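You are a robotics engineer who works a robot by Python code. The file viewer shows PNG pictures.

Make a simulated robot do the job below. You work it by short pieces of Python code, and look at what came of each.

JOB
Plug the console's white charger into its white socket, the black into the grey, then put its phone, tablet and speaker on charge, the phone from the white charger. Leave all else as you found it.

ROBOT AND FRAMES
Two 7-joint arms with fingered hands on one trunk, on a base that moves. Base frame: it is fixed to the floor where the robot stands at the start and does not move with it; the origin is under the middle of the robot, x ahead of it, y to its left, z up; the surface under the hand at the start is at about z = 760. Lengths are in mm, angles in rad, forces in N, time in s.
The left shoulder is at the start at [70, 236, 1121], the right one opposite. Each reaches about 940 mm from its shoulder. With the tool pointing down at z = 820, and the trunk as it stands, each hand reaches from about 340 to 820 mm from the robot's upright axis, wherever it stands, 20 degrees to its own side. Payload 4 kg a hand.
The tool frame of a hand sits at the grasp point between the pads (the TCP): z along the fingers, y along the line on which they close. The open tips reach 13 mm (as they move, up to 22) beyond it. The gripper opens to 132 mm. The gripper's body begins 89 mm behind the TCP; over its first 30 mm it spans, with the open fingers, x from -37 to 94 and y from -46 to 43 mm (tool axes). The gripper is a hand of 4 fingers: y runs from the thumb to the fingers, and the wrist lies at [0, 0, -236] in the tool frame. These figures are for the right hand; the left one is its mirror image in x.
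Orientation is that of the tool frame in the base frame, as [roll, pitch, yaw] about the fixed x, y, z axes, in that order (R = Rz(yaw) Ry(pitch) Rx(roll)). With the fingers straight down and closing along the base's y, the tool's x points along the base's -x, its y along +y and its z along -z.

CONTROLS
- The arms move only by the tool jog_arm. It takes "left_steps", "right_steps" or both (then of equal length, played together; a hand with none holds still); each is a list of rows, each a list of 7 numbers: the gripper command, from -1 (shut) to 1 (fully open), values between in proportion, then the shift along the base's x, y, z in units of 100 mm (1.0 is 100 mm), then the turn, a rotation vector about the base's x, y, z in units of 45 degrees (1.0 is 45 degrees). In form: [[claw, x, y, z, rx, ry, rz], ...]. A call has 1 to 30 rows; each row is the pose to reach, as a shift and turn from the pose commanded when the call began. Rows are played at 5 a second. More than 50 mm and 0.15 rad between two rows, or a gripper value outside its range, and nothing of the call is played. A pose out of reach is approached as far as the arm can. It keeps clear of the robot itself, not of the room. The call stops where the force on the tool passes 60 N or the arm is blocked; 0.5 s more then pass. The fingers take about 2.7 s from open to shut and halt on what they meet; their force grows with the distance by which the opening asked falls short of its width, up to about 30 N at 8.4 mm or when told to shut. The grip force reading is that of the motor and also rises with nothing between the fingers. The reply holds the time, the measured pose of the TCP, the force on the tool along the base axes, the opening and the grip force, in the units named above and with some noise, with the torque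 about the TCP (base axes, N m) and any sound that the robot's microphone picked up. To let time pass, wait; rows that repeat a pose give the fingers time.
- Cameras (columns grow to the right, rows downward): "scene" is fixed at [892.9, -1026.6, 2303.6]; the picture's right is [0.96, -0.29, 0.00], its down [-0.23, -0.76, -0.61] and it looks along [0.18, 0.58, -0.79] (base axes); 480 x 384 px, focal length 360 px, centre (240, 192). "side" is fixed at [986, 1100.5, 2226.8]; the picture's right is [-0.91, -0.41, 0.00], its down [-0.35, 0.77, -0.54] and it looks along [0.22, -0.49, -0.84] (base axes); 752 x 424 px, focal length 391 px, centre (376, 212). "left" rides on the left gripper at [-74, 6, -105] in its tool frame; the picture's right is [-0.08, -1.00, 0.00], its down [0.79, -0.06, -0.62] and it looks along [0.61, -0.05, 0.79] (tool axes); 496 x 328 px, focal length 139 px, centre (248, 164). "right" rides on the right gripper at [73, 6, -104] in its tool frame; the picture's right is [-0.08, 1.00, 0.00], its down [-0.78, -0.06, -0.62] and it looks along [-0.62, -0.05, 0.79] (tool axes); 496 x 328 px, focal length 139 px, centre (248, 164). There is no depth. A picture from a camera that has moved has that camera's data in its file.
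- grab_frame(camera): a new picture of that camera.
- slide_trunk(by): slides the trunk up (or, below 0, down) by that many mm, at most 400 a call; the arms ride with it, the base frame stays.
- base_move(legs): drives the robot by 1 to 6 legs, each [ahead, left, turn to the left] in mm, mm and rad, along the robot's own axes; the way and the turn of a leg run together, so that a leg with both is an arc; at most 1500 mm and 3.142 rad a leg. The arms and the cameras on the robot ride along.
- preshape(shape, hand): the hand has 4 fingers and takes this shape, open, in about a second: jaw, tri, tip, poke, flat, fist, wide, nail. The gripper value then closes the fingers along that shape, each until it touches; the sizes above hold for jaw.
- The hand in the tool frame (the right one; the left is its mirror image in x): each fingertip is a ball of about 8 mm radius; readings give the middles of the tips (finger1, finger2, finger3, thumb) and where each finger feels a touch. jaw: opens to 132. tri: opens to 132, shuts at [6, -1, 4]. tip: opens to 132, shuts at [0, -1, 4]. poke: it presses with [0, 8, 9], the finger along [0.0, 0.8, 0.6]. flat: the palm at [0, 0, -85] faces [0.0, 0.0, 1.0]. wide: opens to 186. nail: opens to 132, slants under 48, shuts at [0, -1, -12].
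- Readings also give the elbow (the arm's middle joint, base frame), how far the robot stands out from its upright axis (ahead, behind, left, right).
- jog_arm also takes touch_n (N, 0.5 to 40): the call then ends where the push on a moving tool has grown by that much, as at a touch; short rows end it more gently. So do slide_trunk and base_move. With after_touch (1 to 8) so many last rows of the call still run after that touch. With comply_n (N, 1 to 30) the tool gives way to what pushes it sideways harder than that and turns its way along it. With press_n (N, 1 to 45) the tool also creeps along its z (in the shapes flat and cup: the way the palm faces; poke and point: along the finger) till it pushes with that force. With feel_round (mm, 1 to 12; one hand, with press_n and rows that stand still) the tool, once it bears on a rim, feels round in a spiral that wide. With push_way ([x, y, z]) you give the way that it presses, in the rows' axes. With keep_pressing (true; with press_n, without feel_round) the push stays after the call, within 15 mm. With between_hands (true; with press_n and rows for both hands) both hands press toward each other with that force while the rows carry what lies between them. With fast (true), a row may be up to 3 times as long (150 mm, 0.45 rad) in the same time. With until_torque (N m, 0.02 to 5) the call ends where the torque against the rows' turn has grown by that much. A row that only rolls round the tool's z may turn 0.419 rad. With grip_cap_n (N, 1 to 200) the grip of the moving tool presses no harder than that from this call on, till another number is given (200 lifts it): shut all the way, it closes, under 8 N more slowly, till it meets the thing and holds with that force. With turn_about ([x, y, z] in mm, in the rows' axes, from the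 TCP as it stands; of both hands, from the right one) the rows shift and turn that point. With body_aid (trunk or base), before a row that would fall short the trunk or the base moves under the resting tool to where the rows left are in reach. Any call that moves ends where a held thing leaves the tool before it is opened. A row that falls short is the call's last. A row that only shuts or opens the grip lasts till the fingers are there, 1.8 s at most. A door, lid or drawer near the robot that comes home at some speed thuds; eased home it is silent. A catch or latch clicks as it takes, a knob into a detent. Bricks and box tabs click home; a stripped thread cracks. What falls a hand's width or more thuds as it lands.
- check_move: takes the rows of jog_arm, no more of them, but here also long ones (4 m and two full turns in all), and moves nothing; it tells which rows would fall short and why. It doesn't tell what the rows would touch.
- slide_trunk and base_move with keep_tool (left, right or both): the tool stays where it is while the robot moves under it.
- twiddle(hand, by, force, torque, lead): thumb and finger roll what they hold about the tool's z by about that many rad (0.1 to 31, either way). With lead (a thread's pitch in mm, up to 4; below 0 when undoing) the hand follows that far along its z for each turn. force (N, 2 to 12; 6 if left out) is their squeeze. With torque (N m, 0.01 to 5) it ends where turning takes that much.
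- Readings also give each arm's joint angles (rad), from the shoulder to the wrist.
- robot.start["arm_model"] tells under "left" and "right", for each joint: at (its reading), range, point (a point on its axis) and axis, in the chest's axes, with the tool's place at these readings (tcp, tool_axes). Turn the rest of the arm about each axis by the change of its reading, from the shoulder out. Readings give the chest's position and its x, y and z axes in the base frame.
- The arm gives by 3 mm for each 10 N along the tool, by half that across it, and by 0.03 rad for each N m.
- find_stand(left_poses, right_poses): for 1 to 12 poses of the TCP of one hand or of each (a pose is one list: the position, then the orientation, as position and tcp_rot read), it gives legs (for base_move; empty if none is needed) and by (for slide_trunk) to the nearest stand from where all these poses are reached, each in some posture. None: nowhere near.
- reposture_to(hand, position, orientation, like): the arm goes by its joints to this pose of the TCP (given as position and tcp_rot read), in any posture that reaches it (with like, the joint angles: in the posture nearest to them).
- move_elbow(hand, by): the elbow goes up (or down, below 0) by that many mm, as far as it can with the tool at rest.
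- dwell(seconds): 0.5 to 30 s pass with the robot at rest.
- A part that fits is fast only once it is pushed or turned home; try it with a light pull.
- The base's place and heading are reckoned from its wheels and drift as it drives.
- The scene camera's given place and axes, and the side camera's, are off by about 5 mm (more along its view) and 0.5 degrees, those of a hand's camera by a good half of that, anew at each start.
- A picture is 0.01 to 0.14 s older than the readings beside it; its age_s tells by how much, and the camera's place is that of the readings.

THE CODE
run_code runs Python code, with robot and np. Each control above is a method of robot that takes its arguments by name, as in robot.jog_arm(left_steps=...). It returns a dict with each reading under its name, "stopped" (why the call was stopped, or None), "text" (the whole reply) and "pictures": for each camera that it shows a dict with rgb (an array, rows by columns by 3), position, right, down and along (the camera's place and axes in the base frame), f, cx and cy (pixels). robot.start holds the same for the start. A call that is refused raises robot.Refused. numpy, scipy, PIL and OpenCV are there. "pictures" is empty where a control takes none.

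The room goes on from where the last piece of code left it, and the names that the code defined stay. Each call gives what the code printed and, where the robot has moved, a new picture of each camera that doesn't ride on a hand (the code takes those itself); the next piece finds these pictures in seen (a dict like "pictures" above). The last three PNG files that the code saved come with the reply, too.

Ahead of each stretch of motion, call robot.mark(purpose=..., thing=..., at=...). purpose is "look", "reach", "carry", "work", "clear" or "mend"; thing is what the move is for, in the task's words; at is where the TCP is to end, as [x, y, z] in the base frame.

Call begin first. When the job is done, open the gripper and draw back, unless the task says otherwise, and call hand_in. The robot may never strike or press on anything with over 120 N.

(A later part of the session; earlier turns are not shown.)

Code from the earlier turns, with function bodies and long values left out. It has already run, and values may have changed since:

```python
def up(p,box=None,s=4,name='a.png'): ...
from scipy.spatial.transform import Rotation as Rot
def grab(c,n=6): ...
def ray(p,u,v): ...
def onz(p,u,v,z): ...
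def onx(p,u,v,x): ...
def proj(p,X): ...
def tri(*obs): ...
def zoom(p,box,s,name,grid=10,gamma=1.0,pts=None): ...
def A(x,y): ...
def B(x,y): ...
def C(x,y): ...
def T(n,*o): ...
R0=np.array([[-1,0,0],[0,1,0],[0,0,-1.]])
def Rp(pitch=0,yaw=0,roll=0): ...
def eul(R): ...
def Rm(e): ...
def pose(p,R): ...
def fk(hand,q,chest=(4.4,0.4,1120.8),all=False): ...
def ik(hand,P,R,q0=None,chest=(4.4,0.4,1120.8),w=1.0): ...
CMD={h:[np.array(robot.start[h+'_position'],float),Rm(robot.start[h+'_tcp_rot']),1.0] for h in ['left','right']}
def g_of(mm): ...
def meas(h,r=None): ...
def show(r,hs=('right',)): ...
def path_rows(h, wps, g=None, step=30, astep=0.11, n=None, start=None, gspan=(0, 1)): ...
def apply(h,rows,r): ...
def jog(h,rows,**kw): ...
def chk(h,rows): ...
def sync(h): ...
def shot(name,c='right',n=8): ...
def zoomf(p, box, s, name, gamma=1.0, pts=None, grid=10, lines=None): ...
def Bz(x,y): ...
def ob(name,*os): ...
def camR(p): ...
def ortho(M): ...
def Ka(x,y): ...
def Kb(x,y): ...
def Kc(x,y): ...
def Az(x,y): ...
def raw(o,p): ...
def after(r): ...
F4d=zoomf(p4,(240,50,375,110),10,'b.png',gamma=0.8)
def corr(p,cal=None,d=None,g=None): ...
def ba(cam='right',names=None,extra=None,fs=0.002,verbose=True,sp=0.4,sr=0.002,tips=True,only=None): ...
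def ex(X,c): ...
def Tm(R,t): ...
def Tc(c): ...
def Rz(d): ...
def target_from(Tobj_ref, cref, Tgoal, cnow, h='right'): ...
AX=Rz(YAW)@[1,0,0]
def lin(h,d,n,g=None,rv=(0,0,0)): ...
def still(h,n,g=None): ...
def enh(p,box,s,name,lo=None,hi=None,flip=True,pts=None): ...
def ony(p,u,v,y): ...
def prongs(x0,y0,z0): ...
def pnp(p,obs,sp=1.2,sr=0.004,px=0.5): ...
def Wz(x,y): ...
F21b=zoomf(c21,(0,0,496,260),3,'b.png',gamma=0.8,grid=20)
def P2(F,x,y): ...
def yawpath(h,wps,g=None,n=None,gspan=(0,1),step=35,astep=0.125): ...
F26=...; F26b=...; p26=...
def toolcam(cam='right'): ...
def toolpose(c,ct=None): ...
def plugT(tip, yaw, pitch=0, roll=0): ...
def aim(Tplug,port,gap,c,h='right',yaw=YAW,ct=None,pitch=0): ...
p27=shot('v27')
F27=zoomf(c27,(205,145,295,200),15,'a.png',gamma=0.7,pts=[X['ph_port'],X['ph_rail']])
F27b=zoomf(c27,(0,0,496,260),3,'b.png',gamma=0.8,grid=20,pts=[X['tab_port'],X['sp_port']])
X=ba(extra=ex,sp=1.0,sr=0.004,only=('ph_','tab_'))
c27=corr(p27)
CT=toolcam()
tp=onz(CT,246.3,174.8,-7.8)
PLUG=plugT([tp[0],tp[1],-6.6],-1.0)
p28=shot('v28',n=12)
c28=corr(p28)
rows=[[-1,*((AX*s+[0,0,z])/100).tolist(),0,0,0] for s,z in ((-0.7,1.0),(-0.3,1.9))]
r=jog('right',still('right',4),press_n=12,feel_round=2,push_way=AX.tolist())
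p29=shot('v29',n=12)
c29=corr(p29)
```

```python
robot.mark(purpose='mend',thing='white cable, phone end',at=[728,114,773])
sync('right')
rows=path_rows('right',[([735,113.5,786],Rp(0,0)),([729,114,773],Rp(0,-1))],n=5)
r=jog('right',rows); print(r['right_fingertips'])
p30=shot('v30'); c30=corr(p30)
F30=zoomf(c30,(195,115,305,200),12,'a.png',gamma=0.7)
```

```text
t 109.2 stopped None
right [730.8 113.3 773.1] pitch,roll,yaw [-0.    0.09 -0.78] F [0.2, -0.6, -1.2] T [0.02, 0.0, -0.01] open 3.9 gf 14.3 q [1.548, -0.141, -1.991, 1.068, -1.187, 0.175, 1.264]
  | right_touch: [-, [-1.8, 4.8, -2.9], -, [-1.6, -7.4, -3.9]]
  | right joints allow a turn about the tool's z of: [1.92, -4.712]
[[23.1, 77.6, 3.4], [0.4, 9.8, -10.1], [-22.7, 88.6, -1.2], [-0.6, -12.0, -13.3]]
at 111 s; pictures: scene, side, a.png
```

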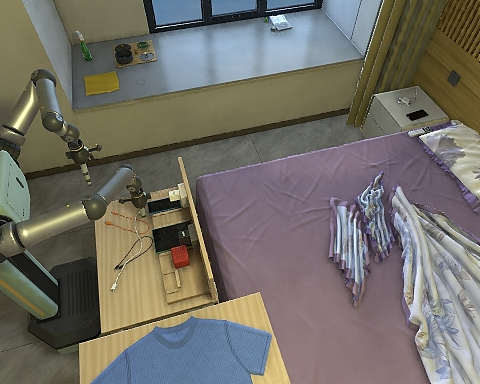

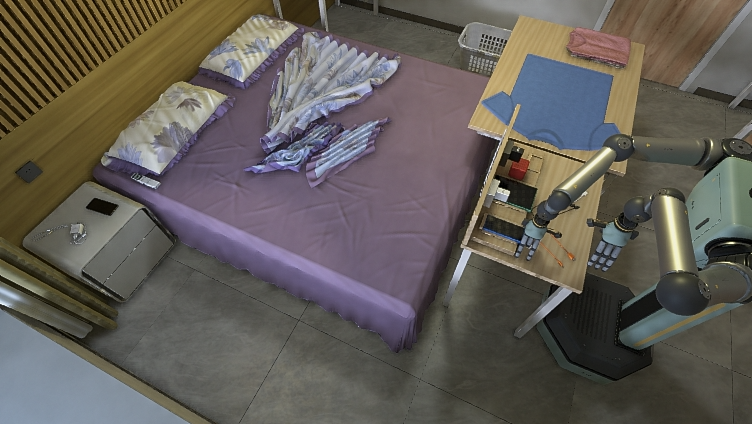

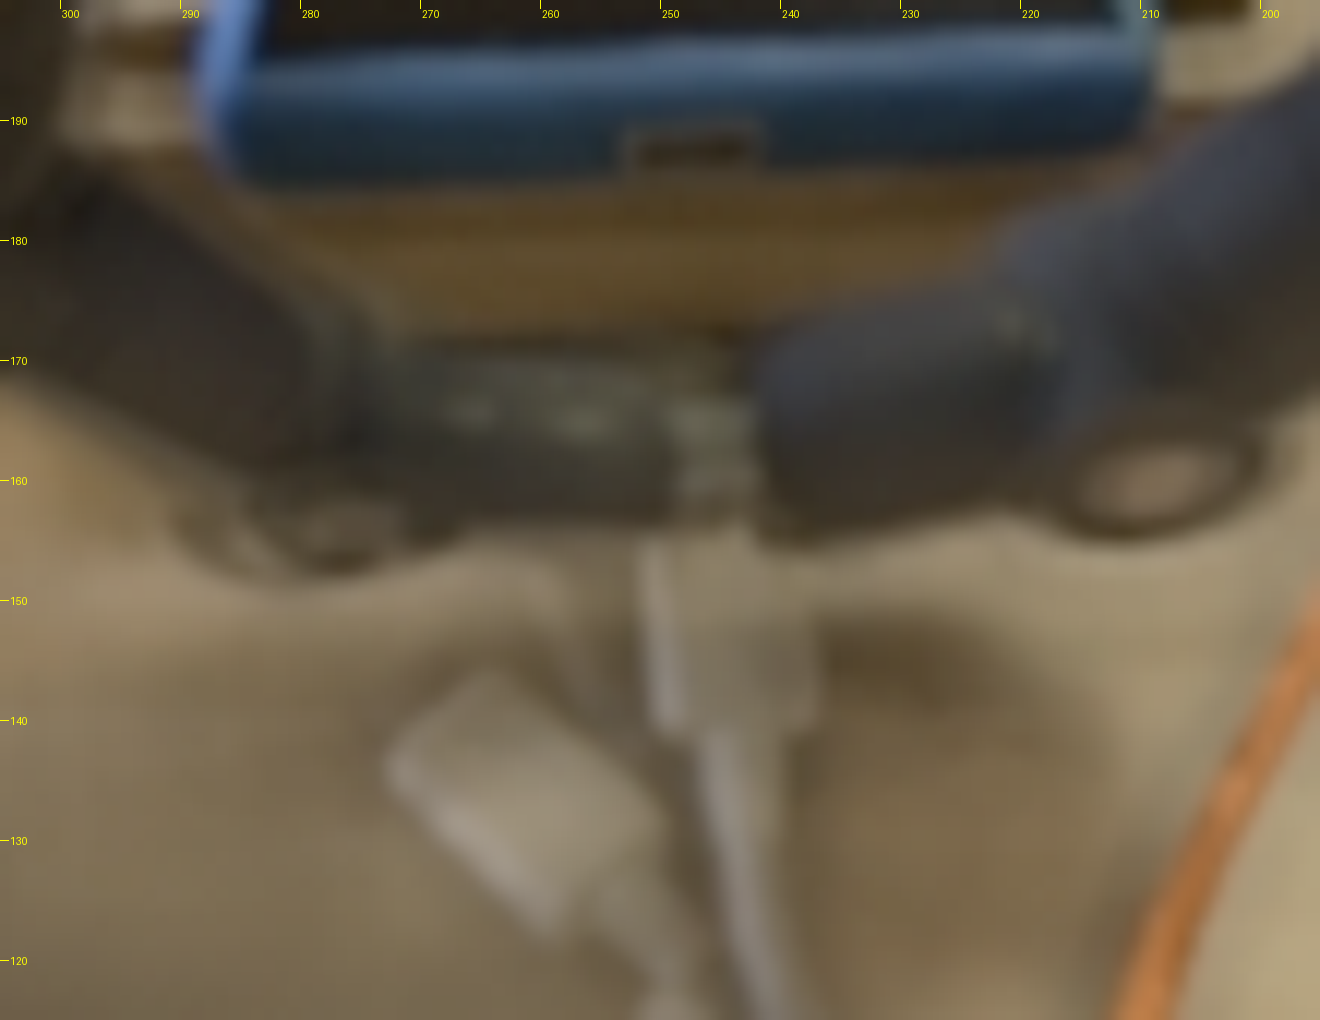

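```python
ob('ph_port',raw(F30(692,152),p30))
p31=shot('v31'); c31=corr(p31); print(p31['position'],p30['position'])
F31=zoomf(c31,(205,100,305,200),12,'a.png',gamma=0.7,pts=[X['ph_port']])
F31b=zoomf(c31,(0,0,496,260),3,'b.png',gamma=0.8,grid=20)
s=grab('scene',10); zoom(s,(85,180,205,320),7,'c.png')
```

```text
[657.9 118.3 877.8] [657.875 118.3   877.775]
at 111 s; pictures: a.png, b.png, c.png
```

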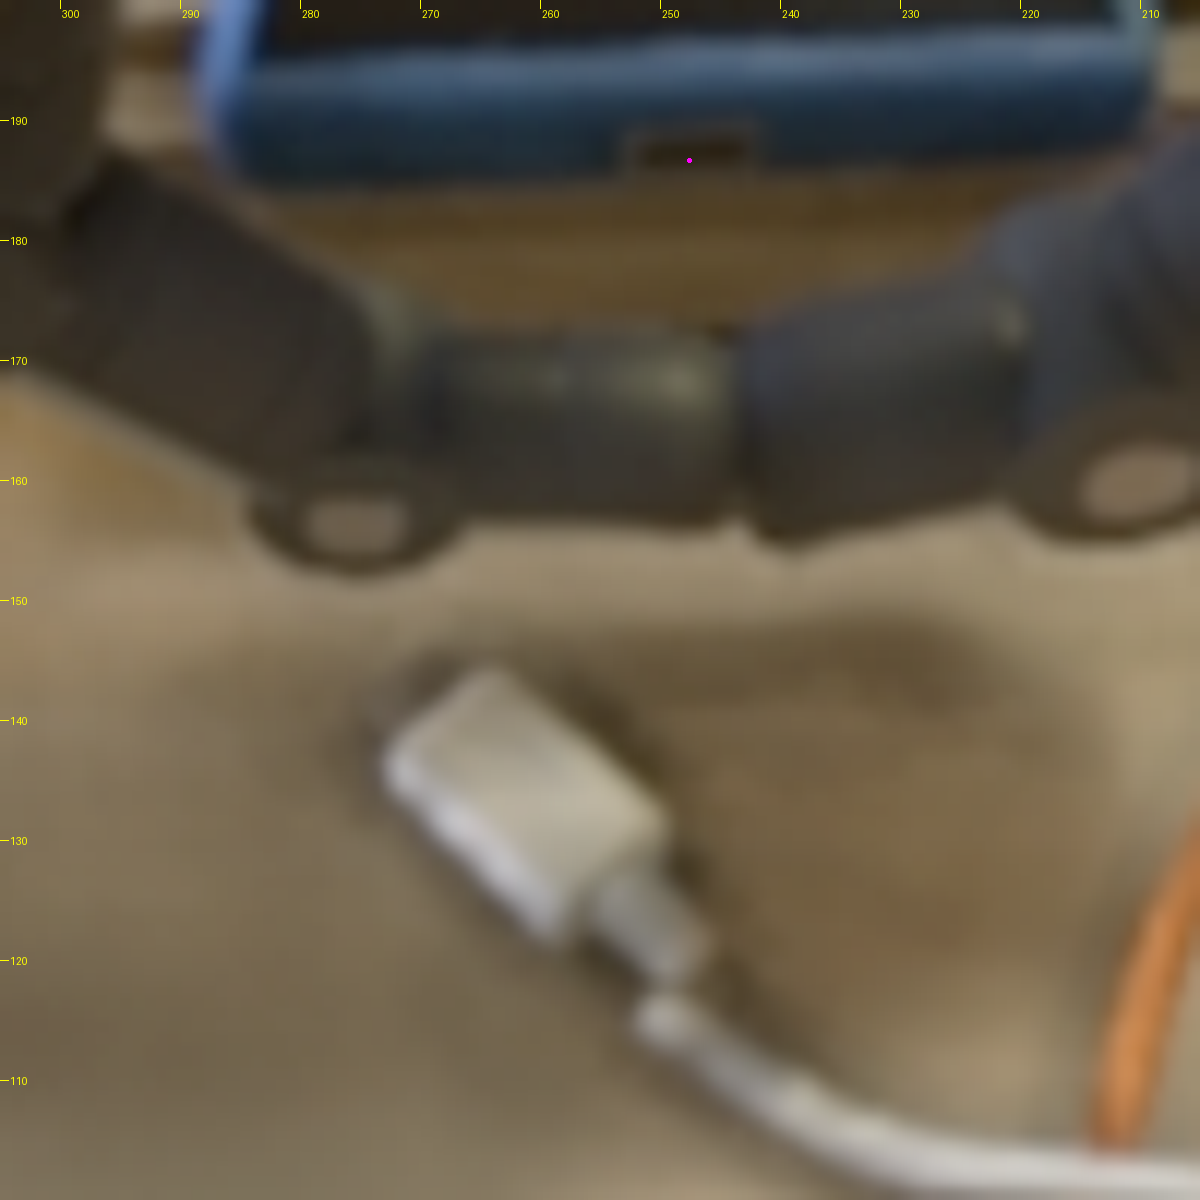

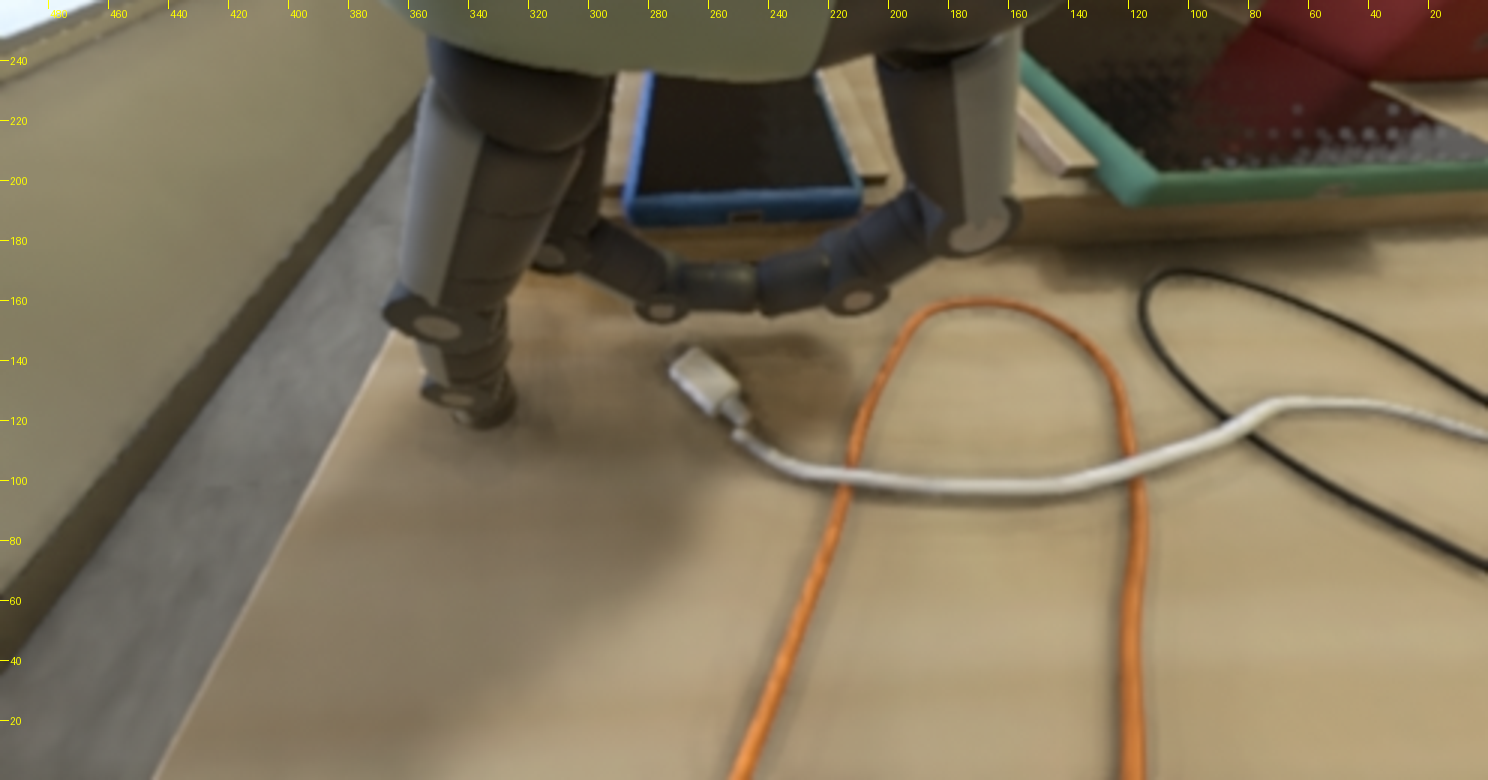

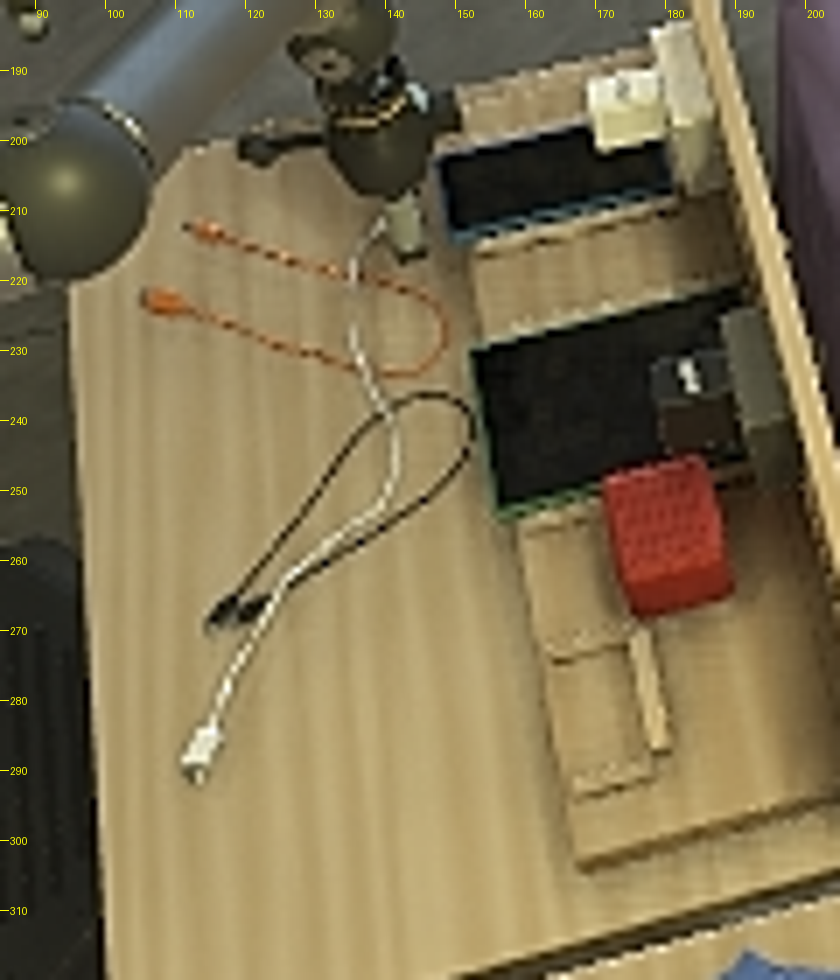

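```python
X=ba(extra=ex,sp=1.0,sr=0.004,only=('ph_',)); CT=toolcam(); p31['d']=p30['d']; c31=corr(p31)
sl=onz(c31,*P2(F31,383,772),766.5); sr=onz(c31,*P2(F31,492,662),766.5); tl_=onz(c31,*P2(F31,548,935),766); tr_=onz(c31,*P2(F31,668,822),766.5)
sh=(sl+sr)/2; ta=(tl_+tr_)/2; d=sh-ta
print(sh.round(1),ta.round(1),np.linalg.norm(d).round(1),np.linalg.norm(sl-sr).round(1),'yaw',np.degrees(np.arctan2(d[1],d[0])),[np.degrees(np.arctan2(*(a_-b_)[1::-1])).round(1) for a_,b_ in ((sl,tl_),(sr,tr_))])
for n,(x,y) in dict(thDIP=(897,297),thPIP=(1012,228),thPIPout=(1055,200),f2DIP=(605,310),f2DIPedge=(580,312)).items(): print(n,onx(CT,*P2(F21b,x,y),11).round(1))
for n,(x,y) in dict(thDIP=(868,298),thPIP=(982,232),f2DIP=(640,314),f2PIP=(548,255)).items(): print('shut',n,onx(CT,*P2(F26b,x,y),11).round(1))
print('orange',[onz(c31,*P2(F31b,x,y),762).round(0) for x,y in ((742,775),(800,600),(845,490),(870,395),(925,315))])
print('white',[onz(c31,*P2(F31b,x,y),763).round(0) for x,y in ((740,432),(790,467),(850,478),(1000,488))])
```

```text
cost 57.2 cal [-0.55  1.66 -8.54] [-0.324  0.153 -0.278] -0.0004 sd [0.77 0.77 1.26] [0.19 0.13 0.11] drift {0: array([ 0.0261,  1.0104, -0.0021])}
ph_rail [773.4  62.3 791.5] [1.6 0.9 1.2] [[-0.1, 0.1], [0.1, -0.3], [-0.0, -0.2], [0.0, 0.3]]
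ph_port [755.2 108.8 793.1] [1.4 1.  1.4] [[-0.2, -0.2], [0.1, 0.1], [0.0, 0.2], [0.1, 0.1], [0.0, -0.0]]
ph_sl [759.2 142.4 801.6] [2.2 1.3 2. ] [[0.1, -0.1], [-0.1, -0.2], [0.0, 0.3]]
ph_sr [760.9  73.7 799.1] [1.9 1.  1.7] [[-0.3, -0.4], [0.1, 0.2], [0.1, 0.1]]
[720.2 132.2 766.5] [705.6 119.4 766.2] 19.5 12.6 yaw 41.09658245412121 [np.float64(41.4), np.float64(40.9)]
thDIP [ 11.  -41.3 -20.6]
thPIP [ 11.  -61.  -44.9]
thPIPout [ 11.  -66.4 -52.8]
f2DIP [ 11.   36.7 -22.4]
f2DIPedge [ 11.   43.2 -22.1]
shut thDIP [ 11.  -33.2 -21. ]
shut thPIP [ 11.  -54.3 -44.1]
shut f2DIP [ 11.   28.2 -19.7]
shut f2PIP [ 11.   43.6 -43.9]
orange [array([630., 121., 762.]), array([656., 105., 762.]), array([679.,  88., 762.]), array([705.,  74., 762.]), array([733.,  46., 762.])]
white [array([697., 116., 763.]), array([686., 103., 763.]), array([681.,  87., 763.]), array([675.,  47., 763.])]
at 111 s; pictures: none, as the robot has not moved
```

```python
sync('right')
off=Rz(26)@[0,1.6,0]
rows=path_rows('right',[([718,120,779],Rp(0,14)),(np.array([709.8,123.2,776])+off,Rp(0,26))],g=g_of(27),n=7,gspan=(0,0.6))
r=jog('right',rows); print(r['right_fingertips'])
p32=shot('v32'); c32=corr(p32)
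F32=zoomf(c32,(195,115,305,200),12,'a.png',gamma=0.7,pts=[sl,sr,tl_,tr_,X['ph_port']])
```

```text
t 112.9 stopped None
right [708.6 123.6 778. ] pitch,roll,yaw [-0.11  0.09 25.64] F [0.1, 0.7, -0.1] T [-0.02, -0.05, 0.01] open 25.4 gf 0.0 q [1.599, -0.155, -2.044, 1.169, -1.134, 0.204, 0.916]
  | right joints allow a turn about the tool's z of: [2.269, -4.363]
[[22.8, 103.1, -11.4], [0.2, 21.4, -10.6], [-23.3, 99.0, -9.5], [-0.1, -23.5, -11.9]]
at 113 s; pictures: scene, side, a.png
```

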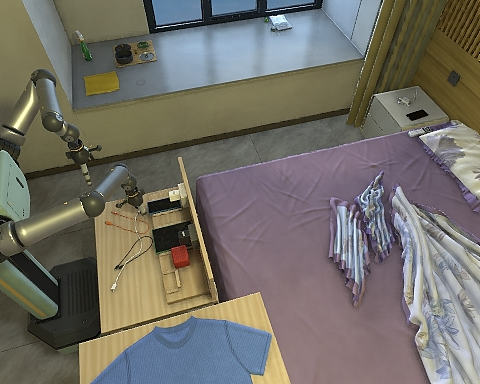

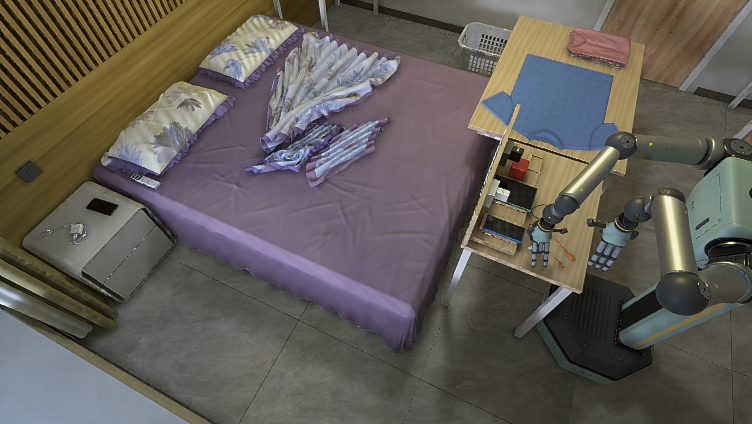

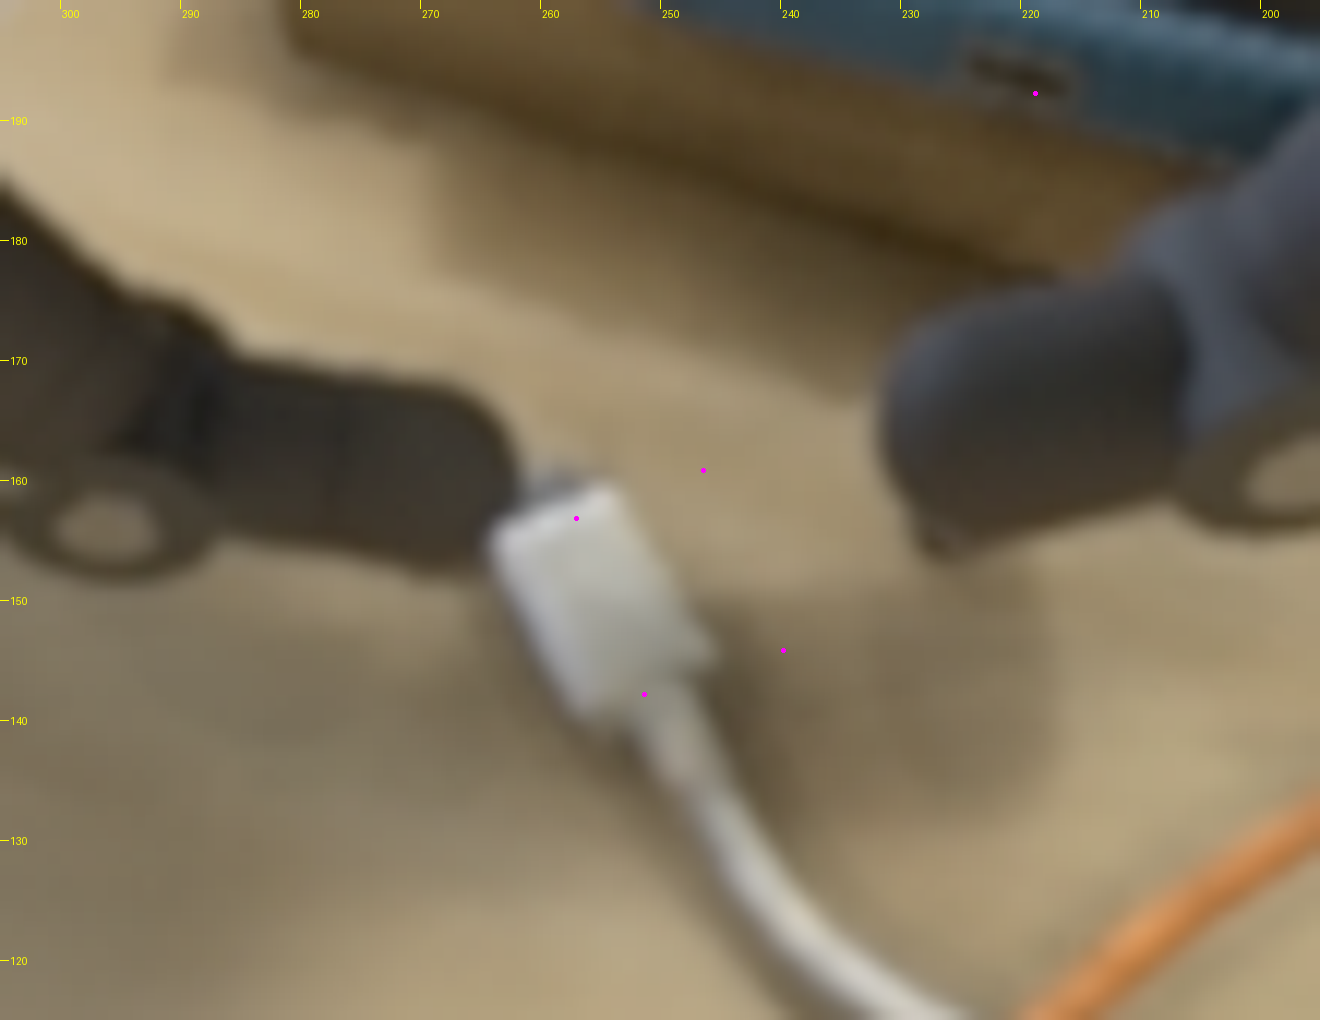

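```python
c32=pnp(p32,[('ph_port',F32(1018,74))])
sl=onz(c32,*P2(F32,487,535),766.5); sr=onz(c32,*P2(F32,612,480),766.5); tl_=onz(c32,*P2(F32,578,712),766); tr_=onz(c32,*P2(F32,718,652),766)
sh=(sl+sr)/2; ta=(tl_+tr_)/2; d=sh-ta
print(sh.round(1),ta.round(1),np.linalg.norm(d).round(1),np.linalg.norm(sl-sr).round(1),'yaw',np.degrees(np.arctan2(d[1],d[0])),[np.degrees(np.arctan2(*(a_-b_)[1::-1])).round(1) for a_,b_ in ((sl,tl_),(sr,tr_))])
print(toolpose(c32)[:3,3], Rot.from_matrix(toolpose(c32)[:3,:3]@R0.T).as_euler('xyz',degrees=True))
def thumb_pts(P_,R_):
    return [(P_+R_@np.array(q)).round(0).tolist() for q in ([-12,-70,-45],[-12,-62,-35],[-12,-50,-20])]
gp=sh-d/np.linalg.norm(d)*14
for y in (26,32,38,44): print(y,thumb_pts(np.array([gp[0],gp[1],757.3]),Rp(0,y)))
```

```text
pnp [-1.12 -1.26  0.03] [ 0.09 -0.08  0.03] [-0.2 -0.2]
[714.8 137.2 766.5] [701.8 122.4 766. ] 19.7 12.5 yaw 48.785475835619344 [np.float64(48.1), np.float64(49.4)]
[708.80985921 122.47501518 776.82789826] [-0.06889769  0.19760229 25.53882809]
26 [[747.0, 69.0, 802.0], [743.0, 76.0, 792.0], [738.0, 87.0, 777.0]]
32 [[753.0, 74.0, 802.0], [749.0, 80.0, 792.0], [742.0, 91.0, 777.0]]
38 [[758.0, 79.0, 802.0], [753.0, 85.0, 792.0], [746.0, 95.0, 777.0]]
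44 [[763.0, 85.0, 802.0], [757.0, 90.0, 792.0], [749.0, 99.0, 777.0]]
at 113 s; pictures: none, as the robot has not moved
```

```python
def goto_vis(h,c,Pw,Rw,ct=None):
    # commanded pose that brings the tool, as the camera sees it, to the pose Pw,Rw
    D=Tm(Rw,Pw)@np.linalg.inv(toolpose(c,ct)); Tt=D@Tm(CMD[h][1],CMD[h][0]); return Tt[:3,3],Tt[:3,:3]
Pt,Rt=goto_vis('right',c32,np.array([gp[0],gp[1],759.5])+Rz(30)@[0,1.4,0],Rp(0,30))
rows=path_rows('right',[(Pt+[0,0,9],Rt),(Pt,Rt)],n=5)
r=jog('right',rows)
r=jog('right',still('right',4),press_n=3); print(r['right_fingertips'])
p33=shot('v33'); c33=corr(p33)
F33=zoomf(c33,(205,125,290,195),14,'a.png',gamma=0.9)
```

```text
t 114.2 stopped None
right [705.4 130.1 758.8] pitch,roll,yaw [ 0.23 -0.21 30.23] F [1.0, 0.3, 0.4] T [0.01, -0.03, -0.01] open 25.5 gf 0.0 q [1.571, -0.178, -2.073, 1.152, -1.101, 0.188, 0.85]
  | right joints allow a turn about the tool's z of: [2.443, -4.189]
t 115.5 stopped None
right [703.8 130.1 757.4] pitch,roll,yaw [ 0.23 -0.09 30.23] F [0.1, 1.1, 4.0] T [0.01, -0.04, 0.04] open 27.1 gf 0.0 q [1.566, -0.176, -2.075, 1.148, -1.098, 0.187, 0.846]
  | left_mean force: [0.08, -0.09, 0.12]
  | right_mean force: [0.05, 0.61, 2.01]
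  | right_touch: [-, [1.8, 17.7, -3.3], -, [0.4, -23.0, -3.1]]
  | right joints allow a turn about the tool's z of: [2.443, -4.189]
[[22.8, 103.1, -11.4], [0.2, 21.4, -10.6], [-23.3, 102.6, -12.8], [-0.1, -23.5, -11.9]]
at 116 s; pictures: scene, side, a.png
```

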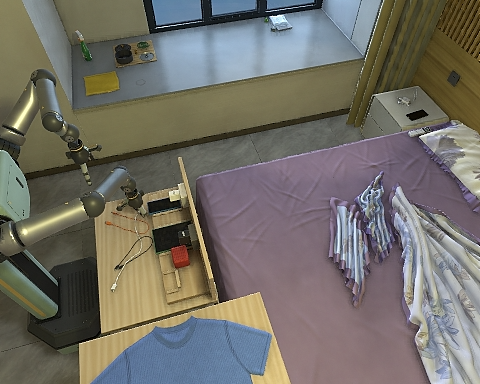

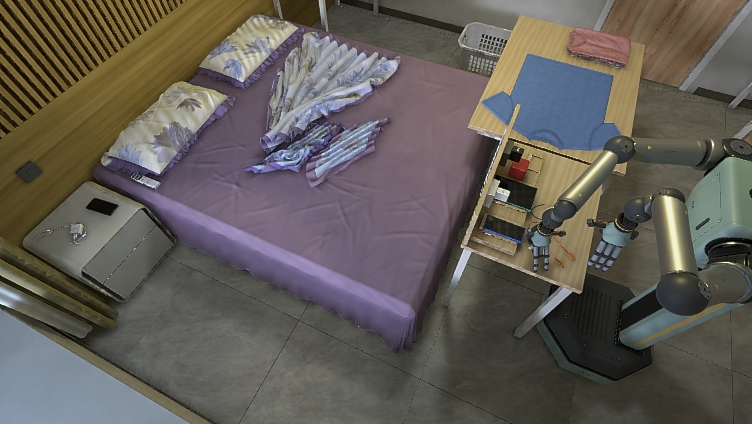

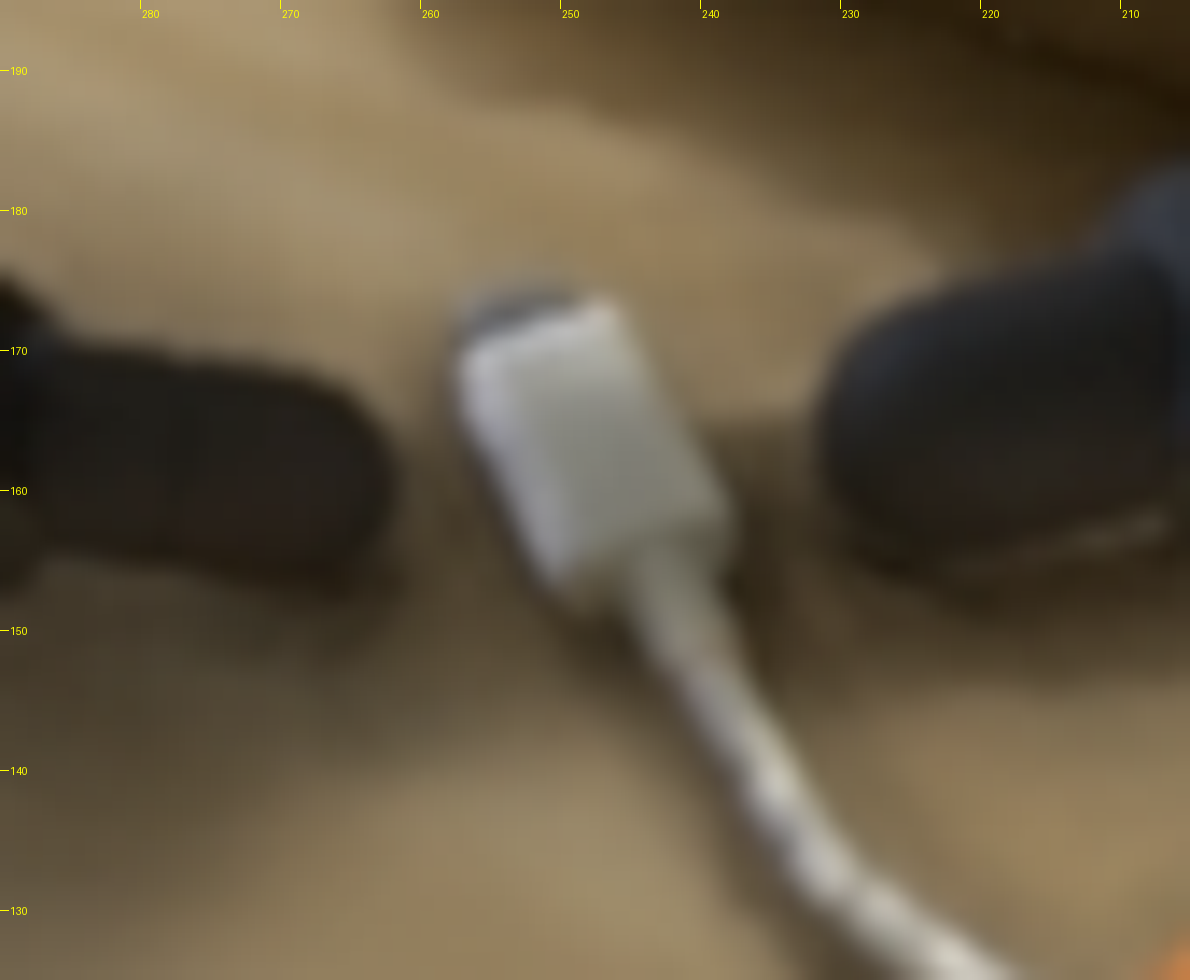

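```python
r=jog('right',still('right',3,-1),press_n=3,grip_cap_n=5); print(r['right_fingertips']); sync('right')
p34=shot('v34'); c34=corr(p34)
F34=zoomf(c34,(205,125,290,195),14,'a.png',gamma=0.8)
```

```text
t 116.6 stopped None
right [704.  129.7 757.7] pitch,roll,yaw [ 0.23 -0.21 30.23] F [-0.2, -0.8, 3.1] T [-0.03, 0.02, 0.04] open 10.6 gf 4.1 q [1.567, -0.178, -2.075, 1.148, -1.1, 0.187, 0.848]
  | left_mean force: [-0.1, -0.19, -0.35]
  | right_mean force: [0.6, -0.51, 2.88]
  | right_touch: [-, [-0.8, 7.7, -7.1], -, [0.8, -12.2, -6.4]]
  | right joints allow a turn about the tool's z of: [2.443, -4.189]
[[22.8, 103.1, -11.4], [-0.1, 12.2, -11.8], [-23.4, 102.0, -12.3], [0.1, -15.9, -12.2]]
at 117 s; pictures: scene, side, a.png
```

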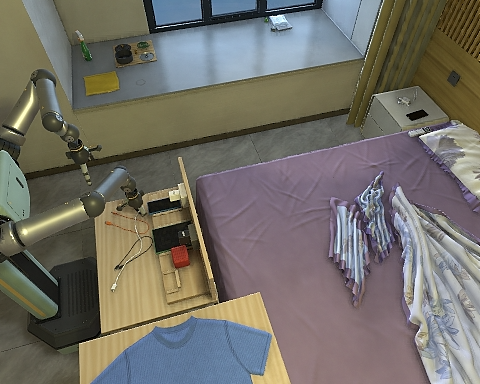

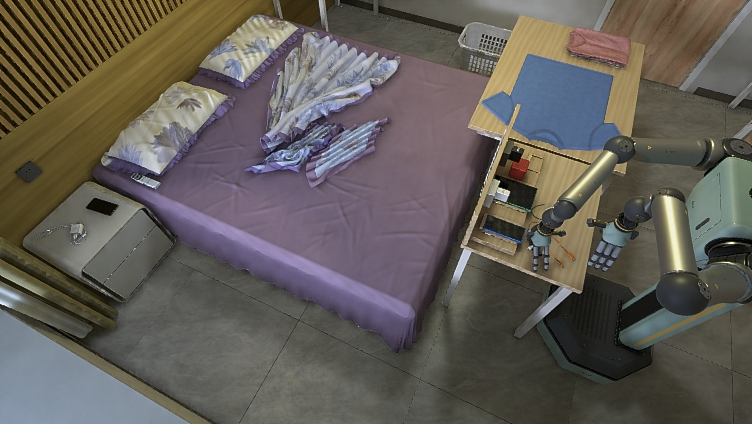

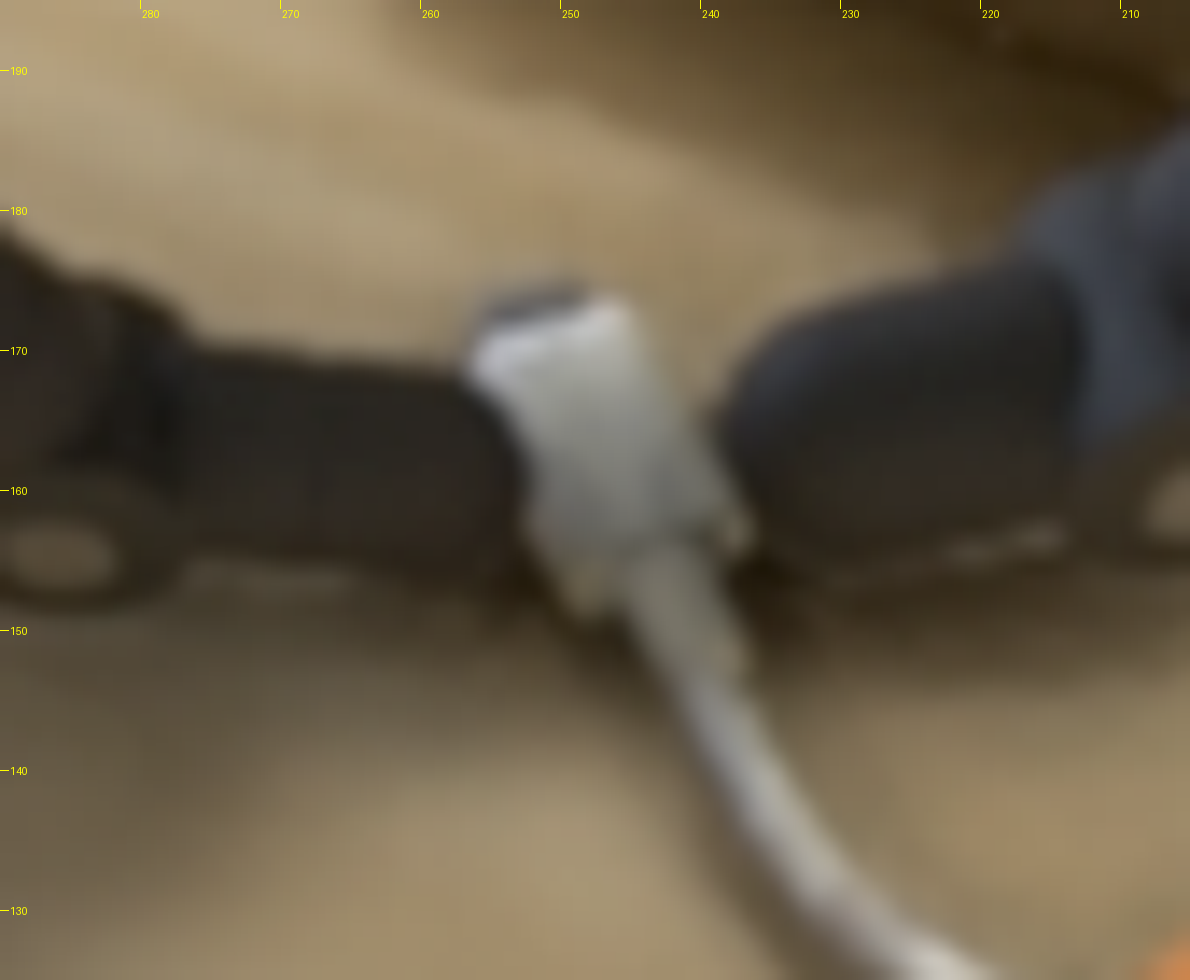

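```python
g=g_of(25)
rows=[[-1,x/100,y/100,z/100,0,0,0] for x,y,z in ((-4,0,3),(-14,0.5,3),(-21,1,2),(-22,1,0.8))]+[[g,-0.22,0.01,0.01,0,0,a/45] for a in (0,3,9,15,18)]
r=jog('right',rows); print(r['right_fingertips'])
import time; time.sleep(0.5)
p35=shot('v35'); c35=corr(p35)
F35=zoomf(c35,(205,125,290,195),14,'a.png',gamma=0.8)
```

```text
t 119.8 stopped None
right [683.1 129.6 755.2] pitch,roll,yaw [ 0.17 -0.09 48.39] F [0.4, -0.3, 1.8] T [0.01, 0.0, -0.01] open 24.8 gf 0.1 q [1.6, -0.171, -2.105, 1.255, -1.061, 0.183, 0.621]
  | right_touch: [-, [-0.5, 16.9, -3.5], -, [0.4, -21.8, -3.3]]
  | right joints allow a turn about the tool's z of: [2.618, -4.014]
[[23.4, 102.0, -12.0], [-0.4, 20.1, -10.6], [-23.4, 102.0, -12.3], [-0.3, -21.3, -11.8]]
at 120 s; pictures: scene, side, a.png
```

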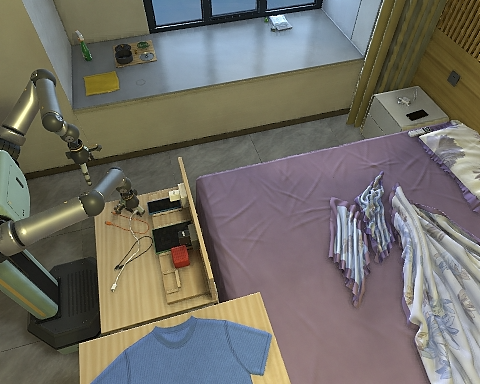

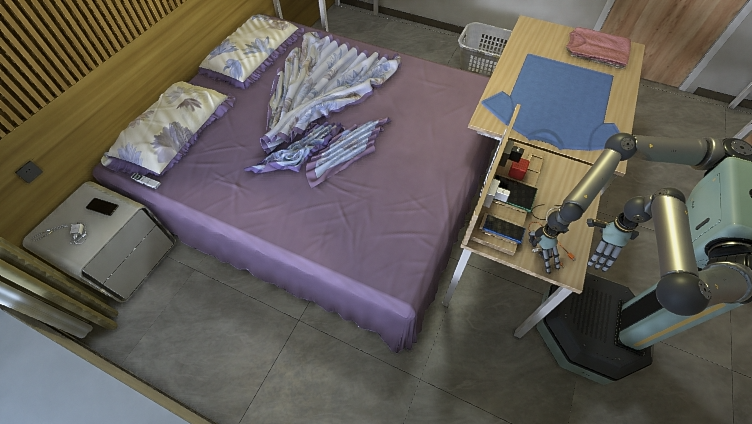

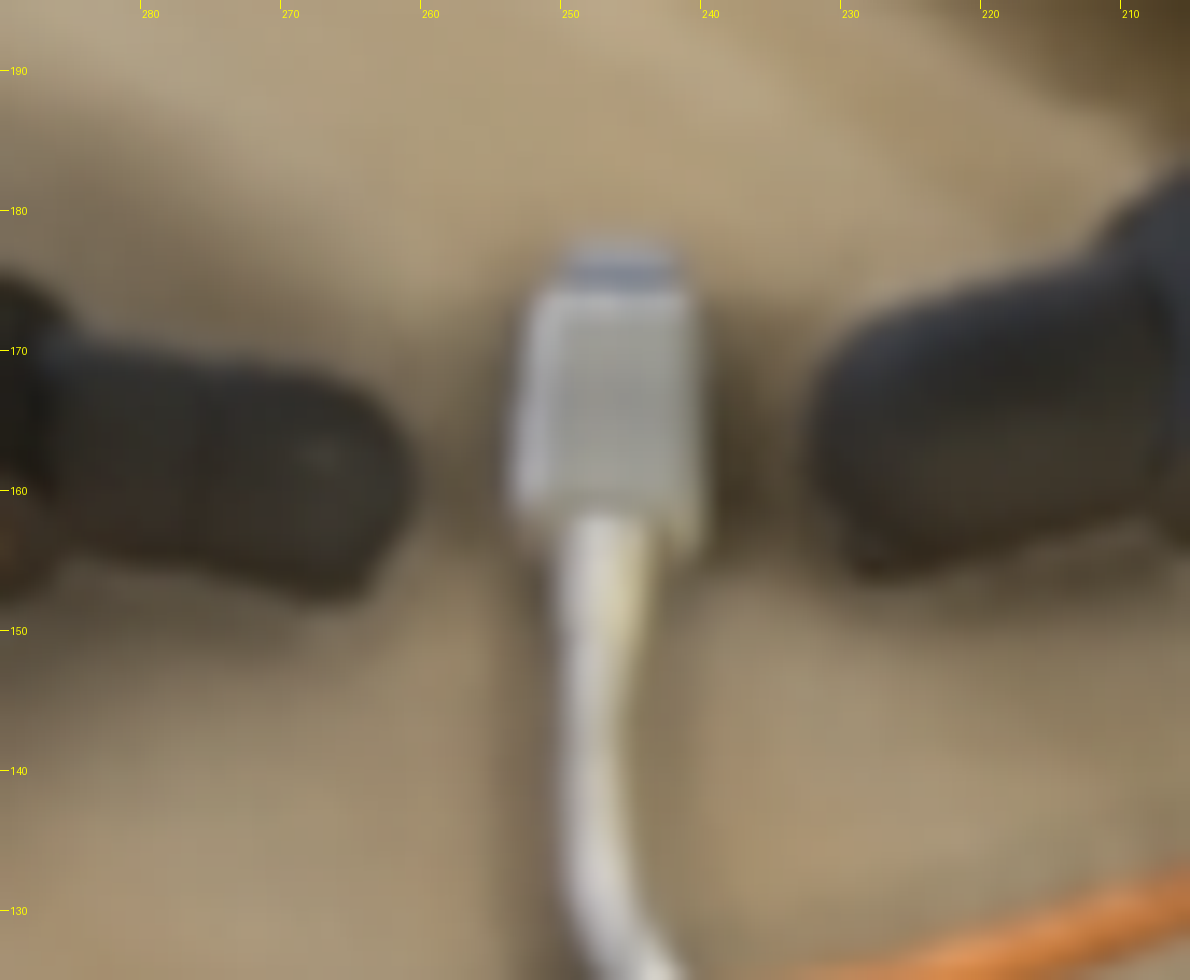

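```python
sync('right'); g=CMD['right'][2]; f=Rz(45)@[1.3,0.2,0]
r=jog('right',[[g,f[0]/100,f[1]/100,0,0,0,-4.8/45]]*2)
r=jog('right',still('right',3,-1),press_n=3,grip_cap_n=5); print(r['right_fingertips']); sync('right')
p36=shot('v36'); F36=zoomf(p36,(205,125,290,195),14,'a.png',gamma=0.8)
r=jog('right',[[-1,0,0,z/100,0,0,0] for z in (5,12,20)]); print(r['right_fingertips'])
p37=shot('v37'); F37=zoomf(p37,(205,125,290,195),14,'b.png',gamma=0.8)
```

```text
t 120.5 stopped None
right [683.8 131.3 758.2] pitch,roll,yaw [ 0.29  0.15 43.41] F [0.2, -0.5, 1.4] T [-0.02, 0.03, 0.01] open 25.3 gf 0.0 q [1.588, -0.164, -2.084, 1.248, -1.075, 0.169, 0.693]
  | right_touch: [-, -, -, [0.1, -21.9, -3.3]]
  | right joints allow a turn about the tool's z of: [2.443, -4.014]
t 122.7 stopped None
right [681.7 133.7 758. ] pitch,roll,yaw [ 0.4   1.12 43.64] F [-0.9, 1.4, 5.4] T [0.44, 0.33, -0.02] open 7.2 gf 5.2 q [1.587, -0.155, -2.077, 1.251, -1.068, 0.176, 0.686]
  | left_mean force: [0.1, 0.19, -0.37]
  | right_mean force: [-1.03, 1.27, 5.4]
  | right_touch: [[23.2, 95.4, 0.4], [0.6, 3.9, -8.7], [-23.0, 94.9, -0.1], [-0.6, -8.0, -8.8]]
  | right joints allow a turn about the tool's z of: [2.443, -4.014]
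[[23.3, 96.4, -5.9], [0.7, 10.5, -10.5], [-22.6, 95.9, -5.2], [0.3, -14.7, -12.8]]
t 123.6 stopped None
right [683.4 131.5 777.1] pitch,roll,yaw [ 0.46  0.09 43.69] F [0.1, 0.1, 0.9] T [0.01, -0.03, 0.01] open 6.6 gf 5.0 q [1.621, -0.147, -2.054, 1.286, -1.101, 0.176, 0.705]
  | right_touch: [-, [0.3, 4.9, -4.1], -, [0.1, -8.8, -5.3]]
  | right joints allow a turn about the tool's z of: [2.443, -4.014]
[[23.1, 92.7, -3.6], [0.7, 10.5, -10.5], [-23.3, 89.6, -2.0], [0.3, -14.7, -12.8]]
at 124 s; pictures: scene, side, a.png, b.png
```

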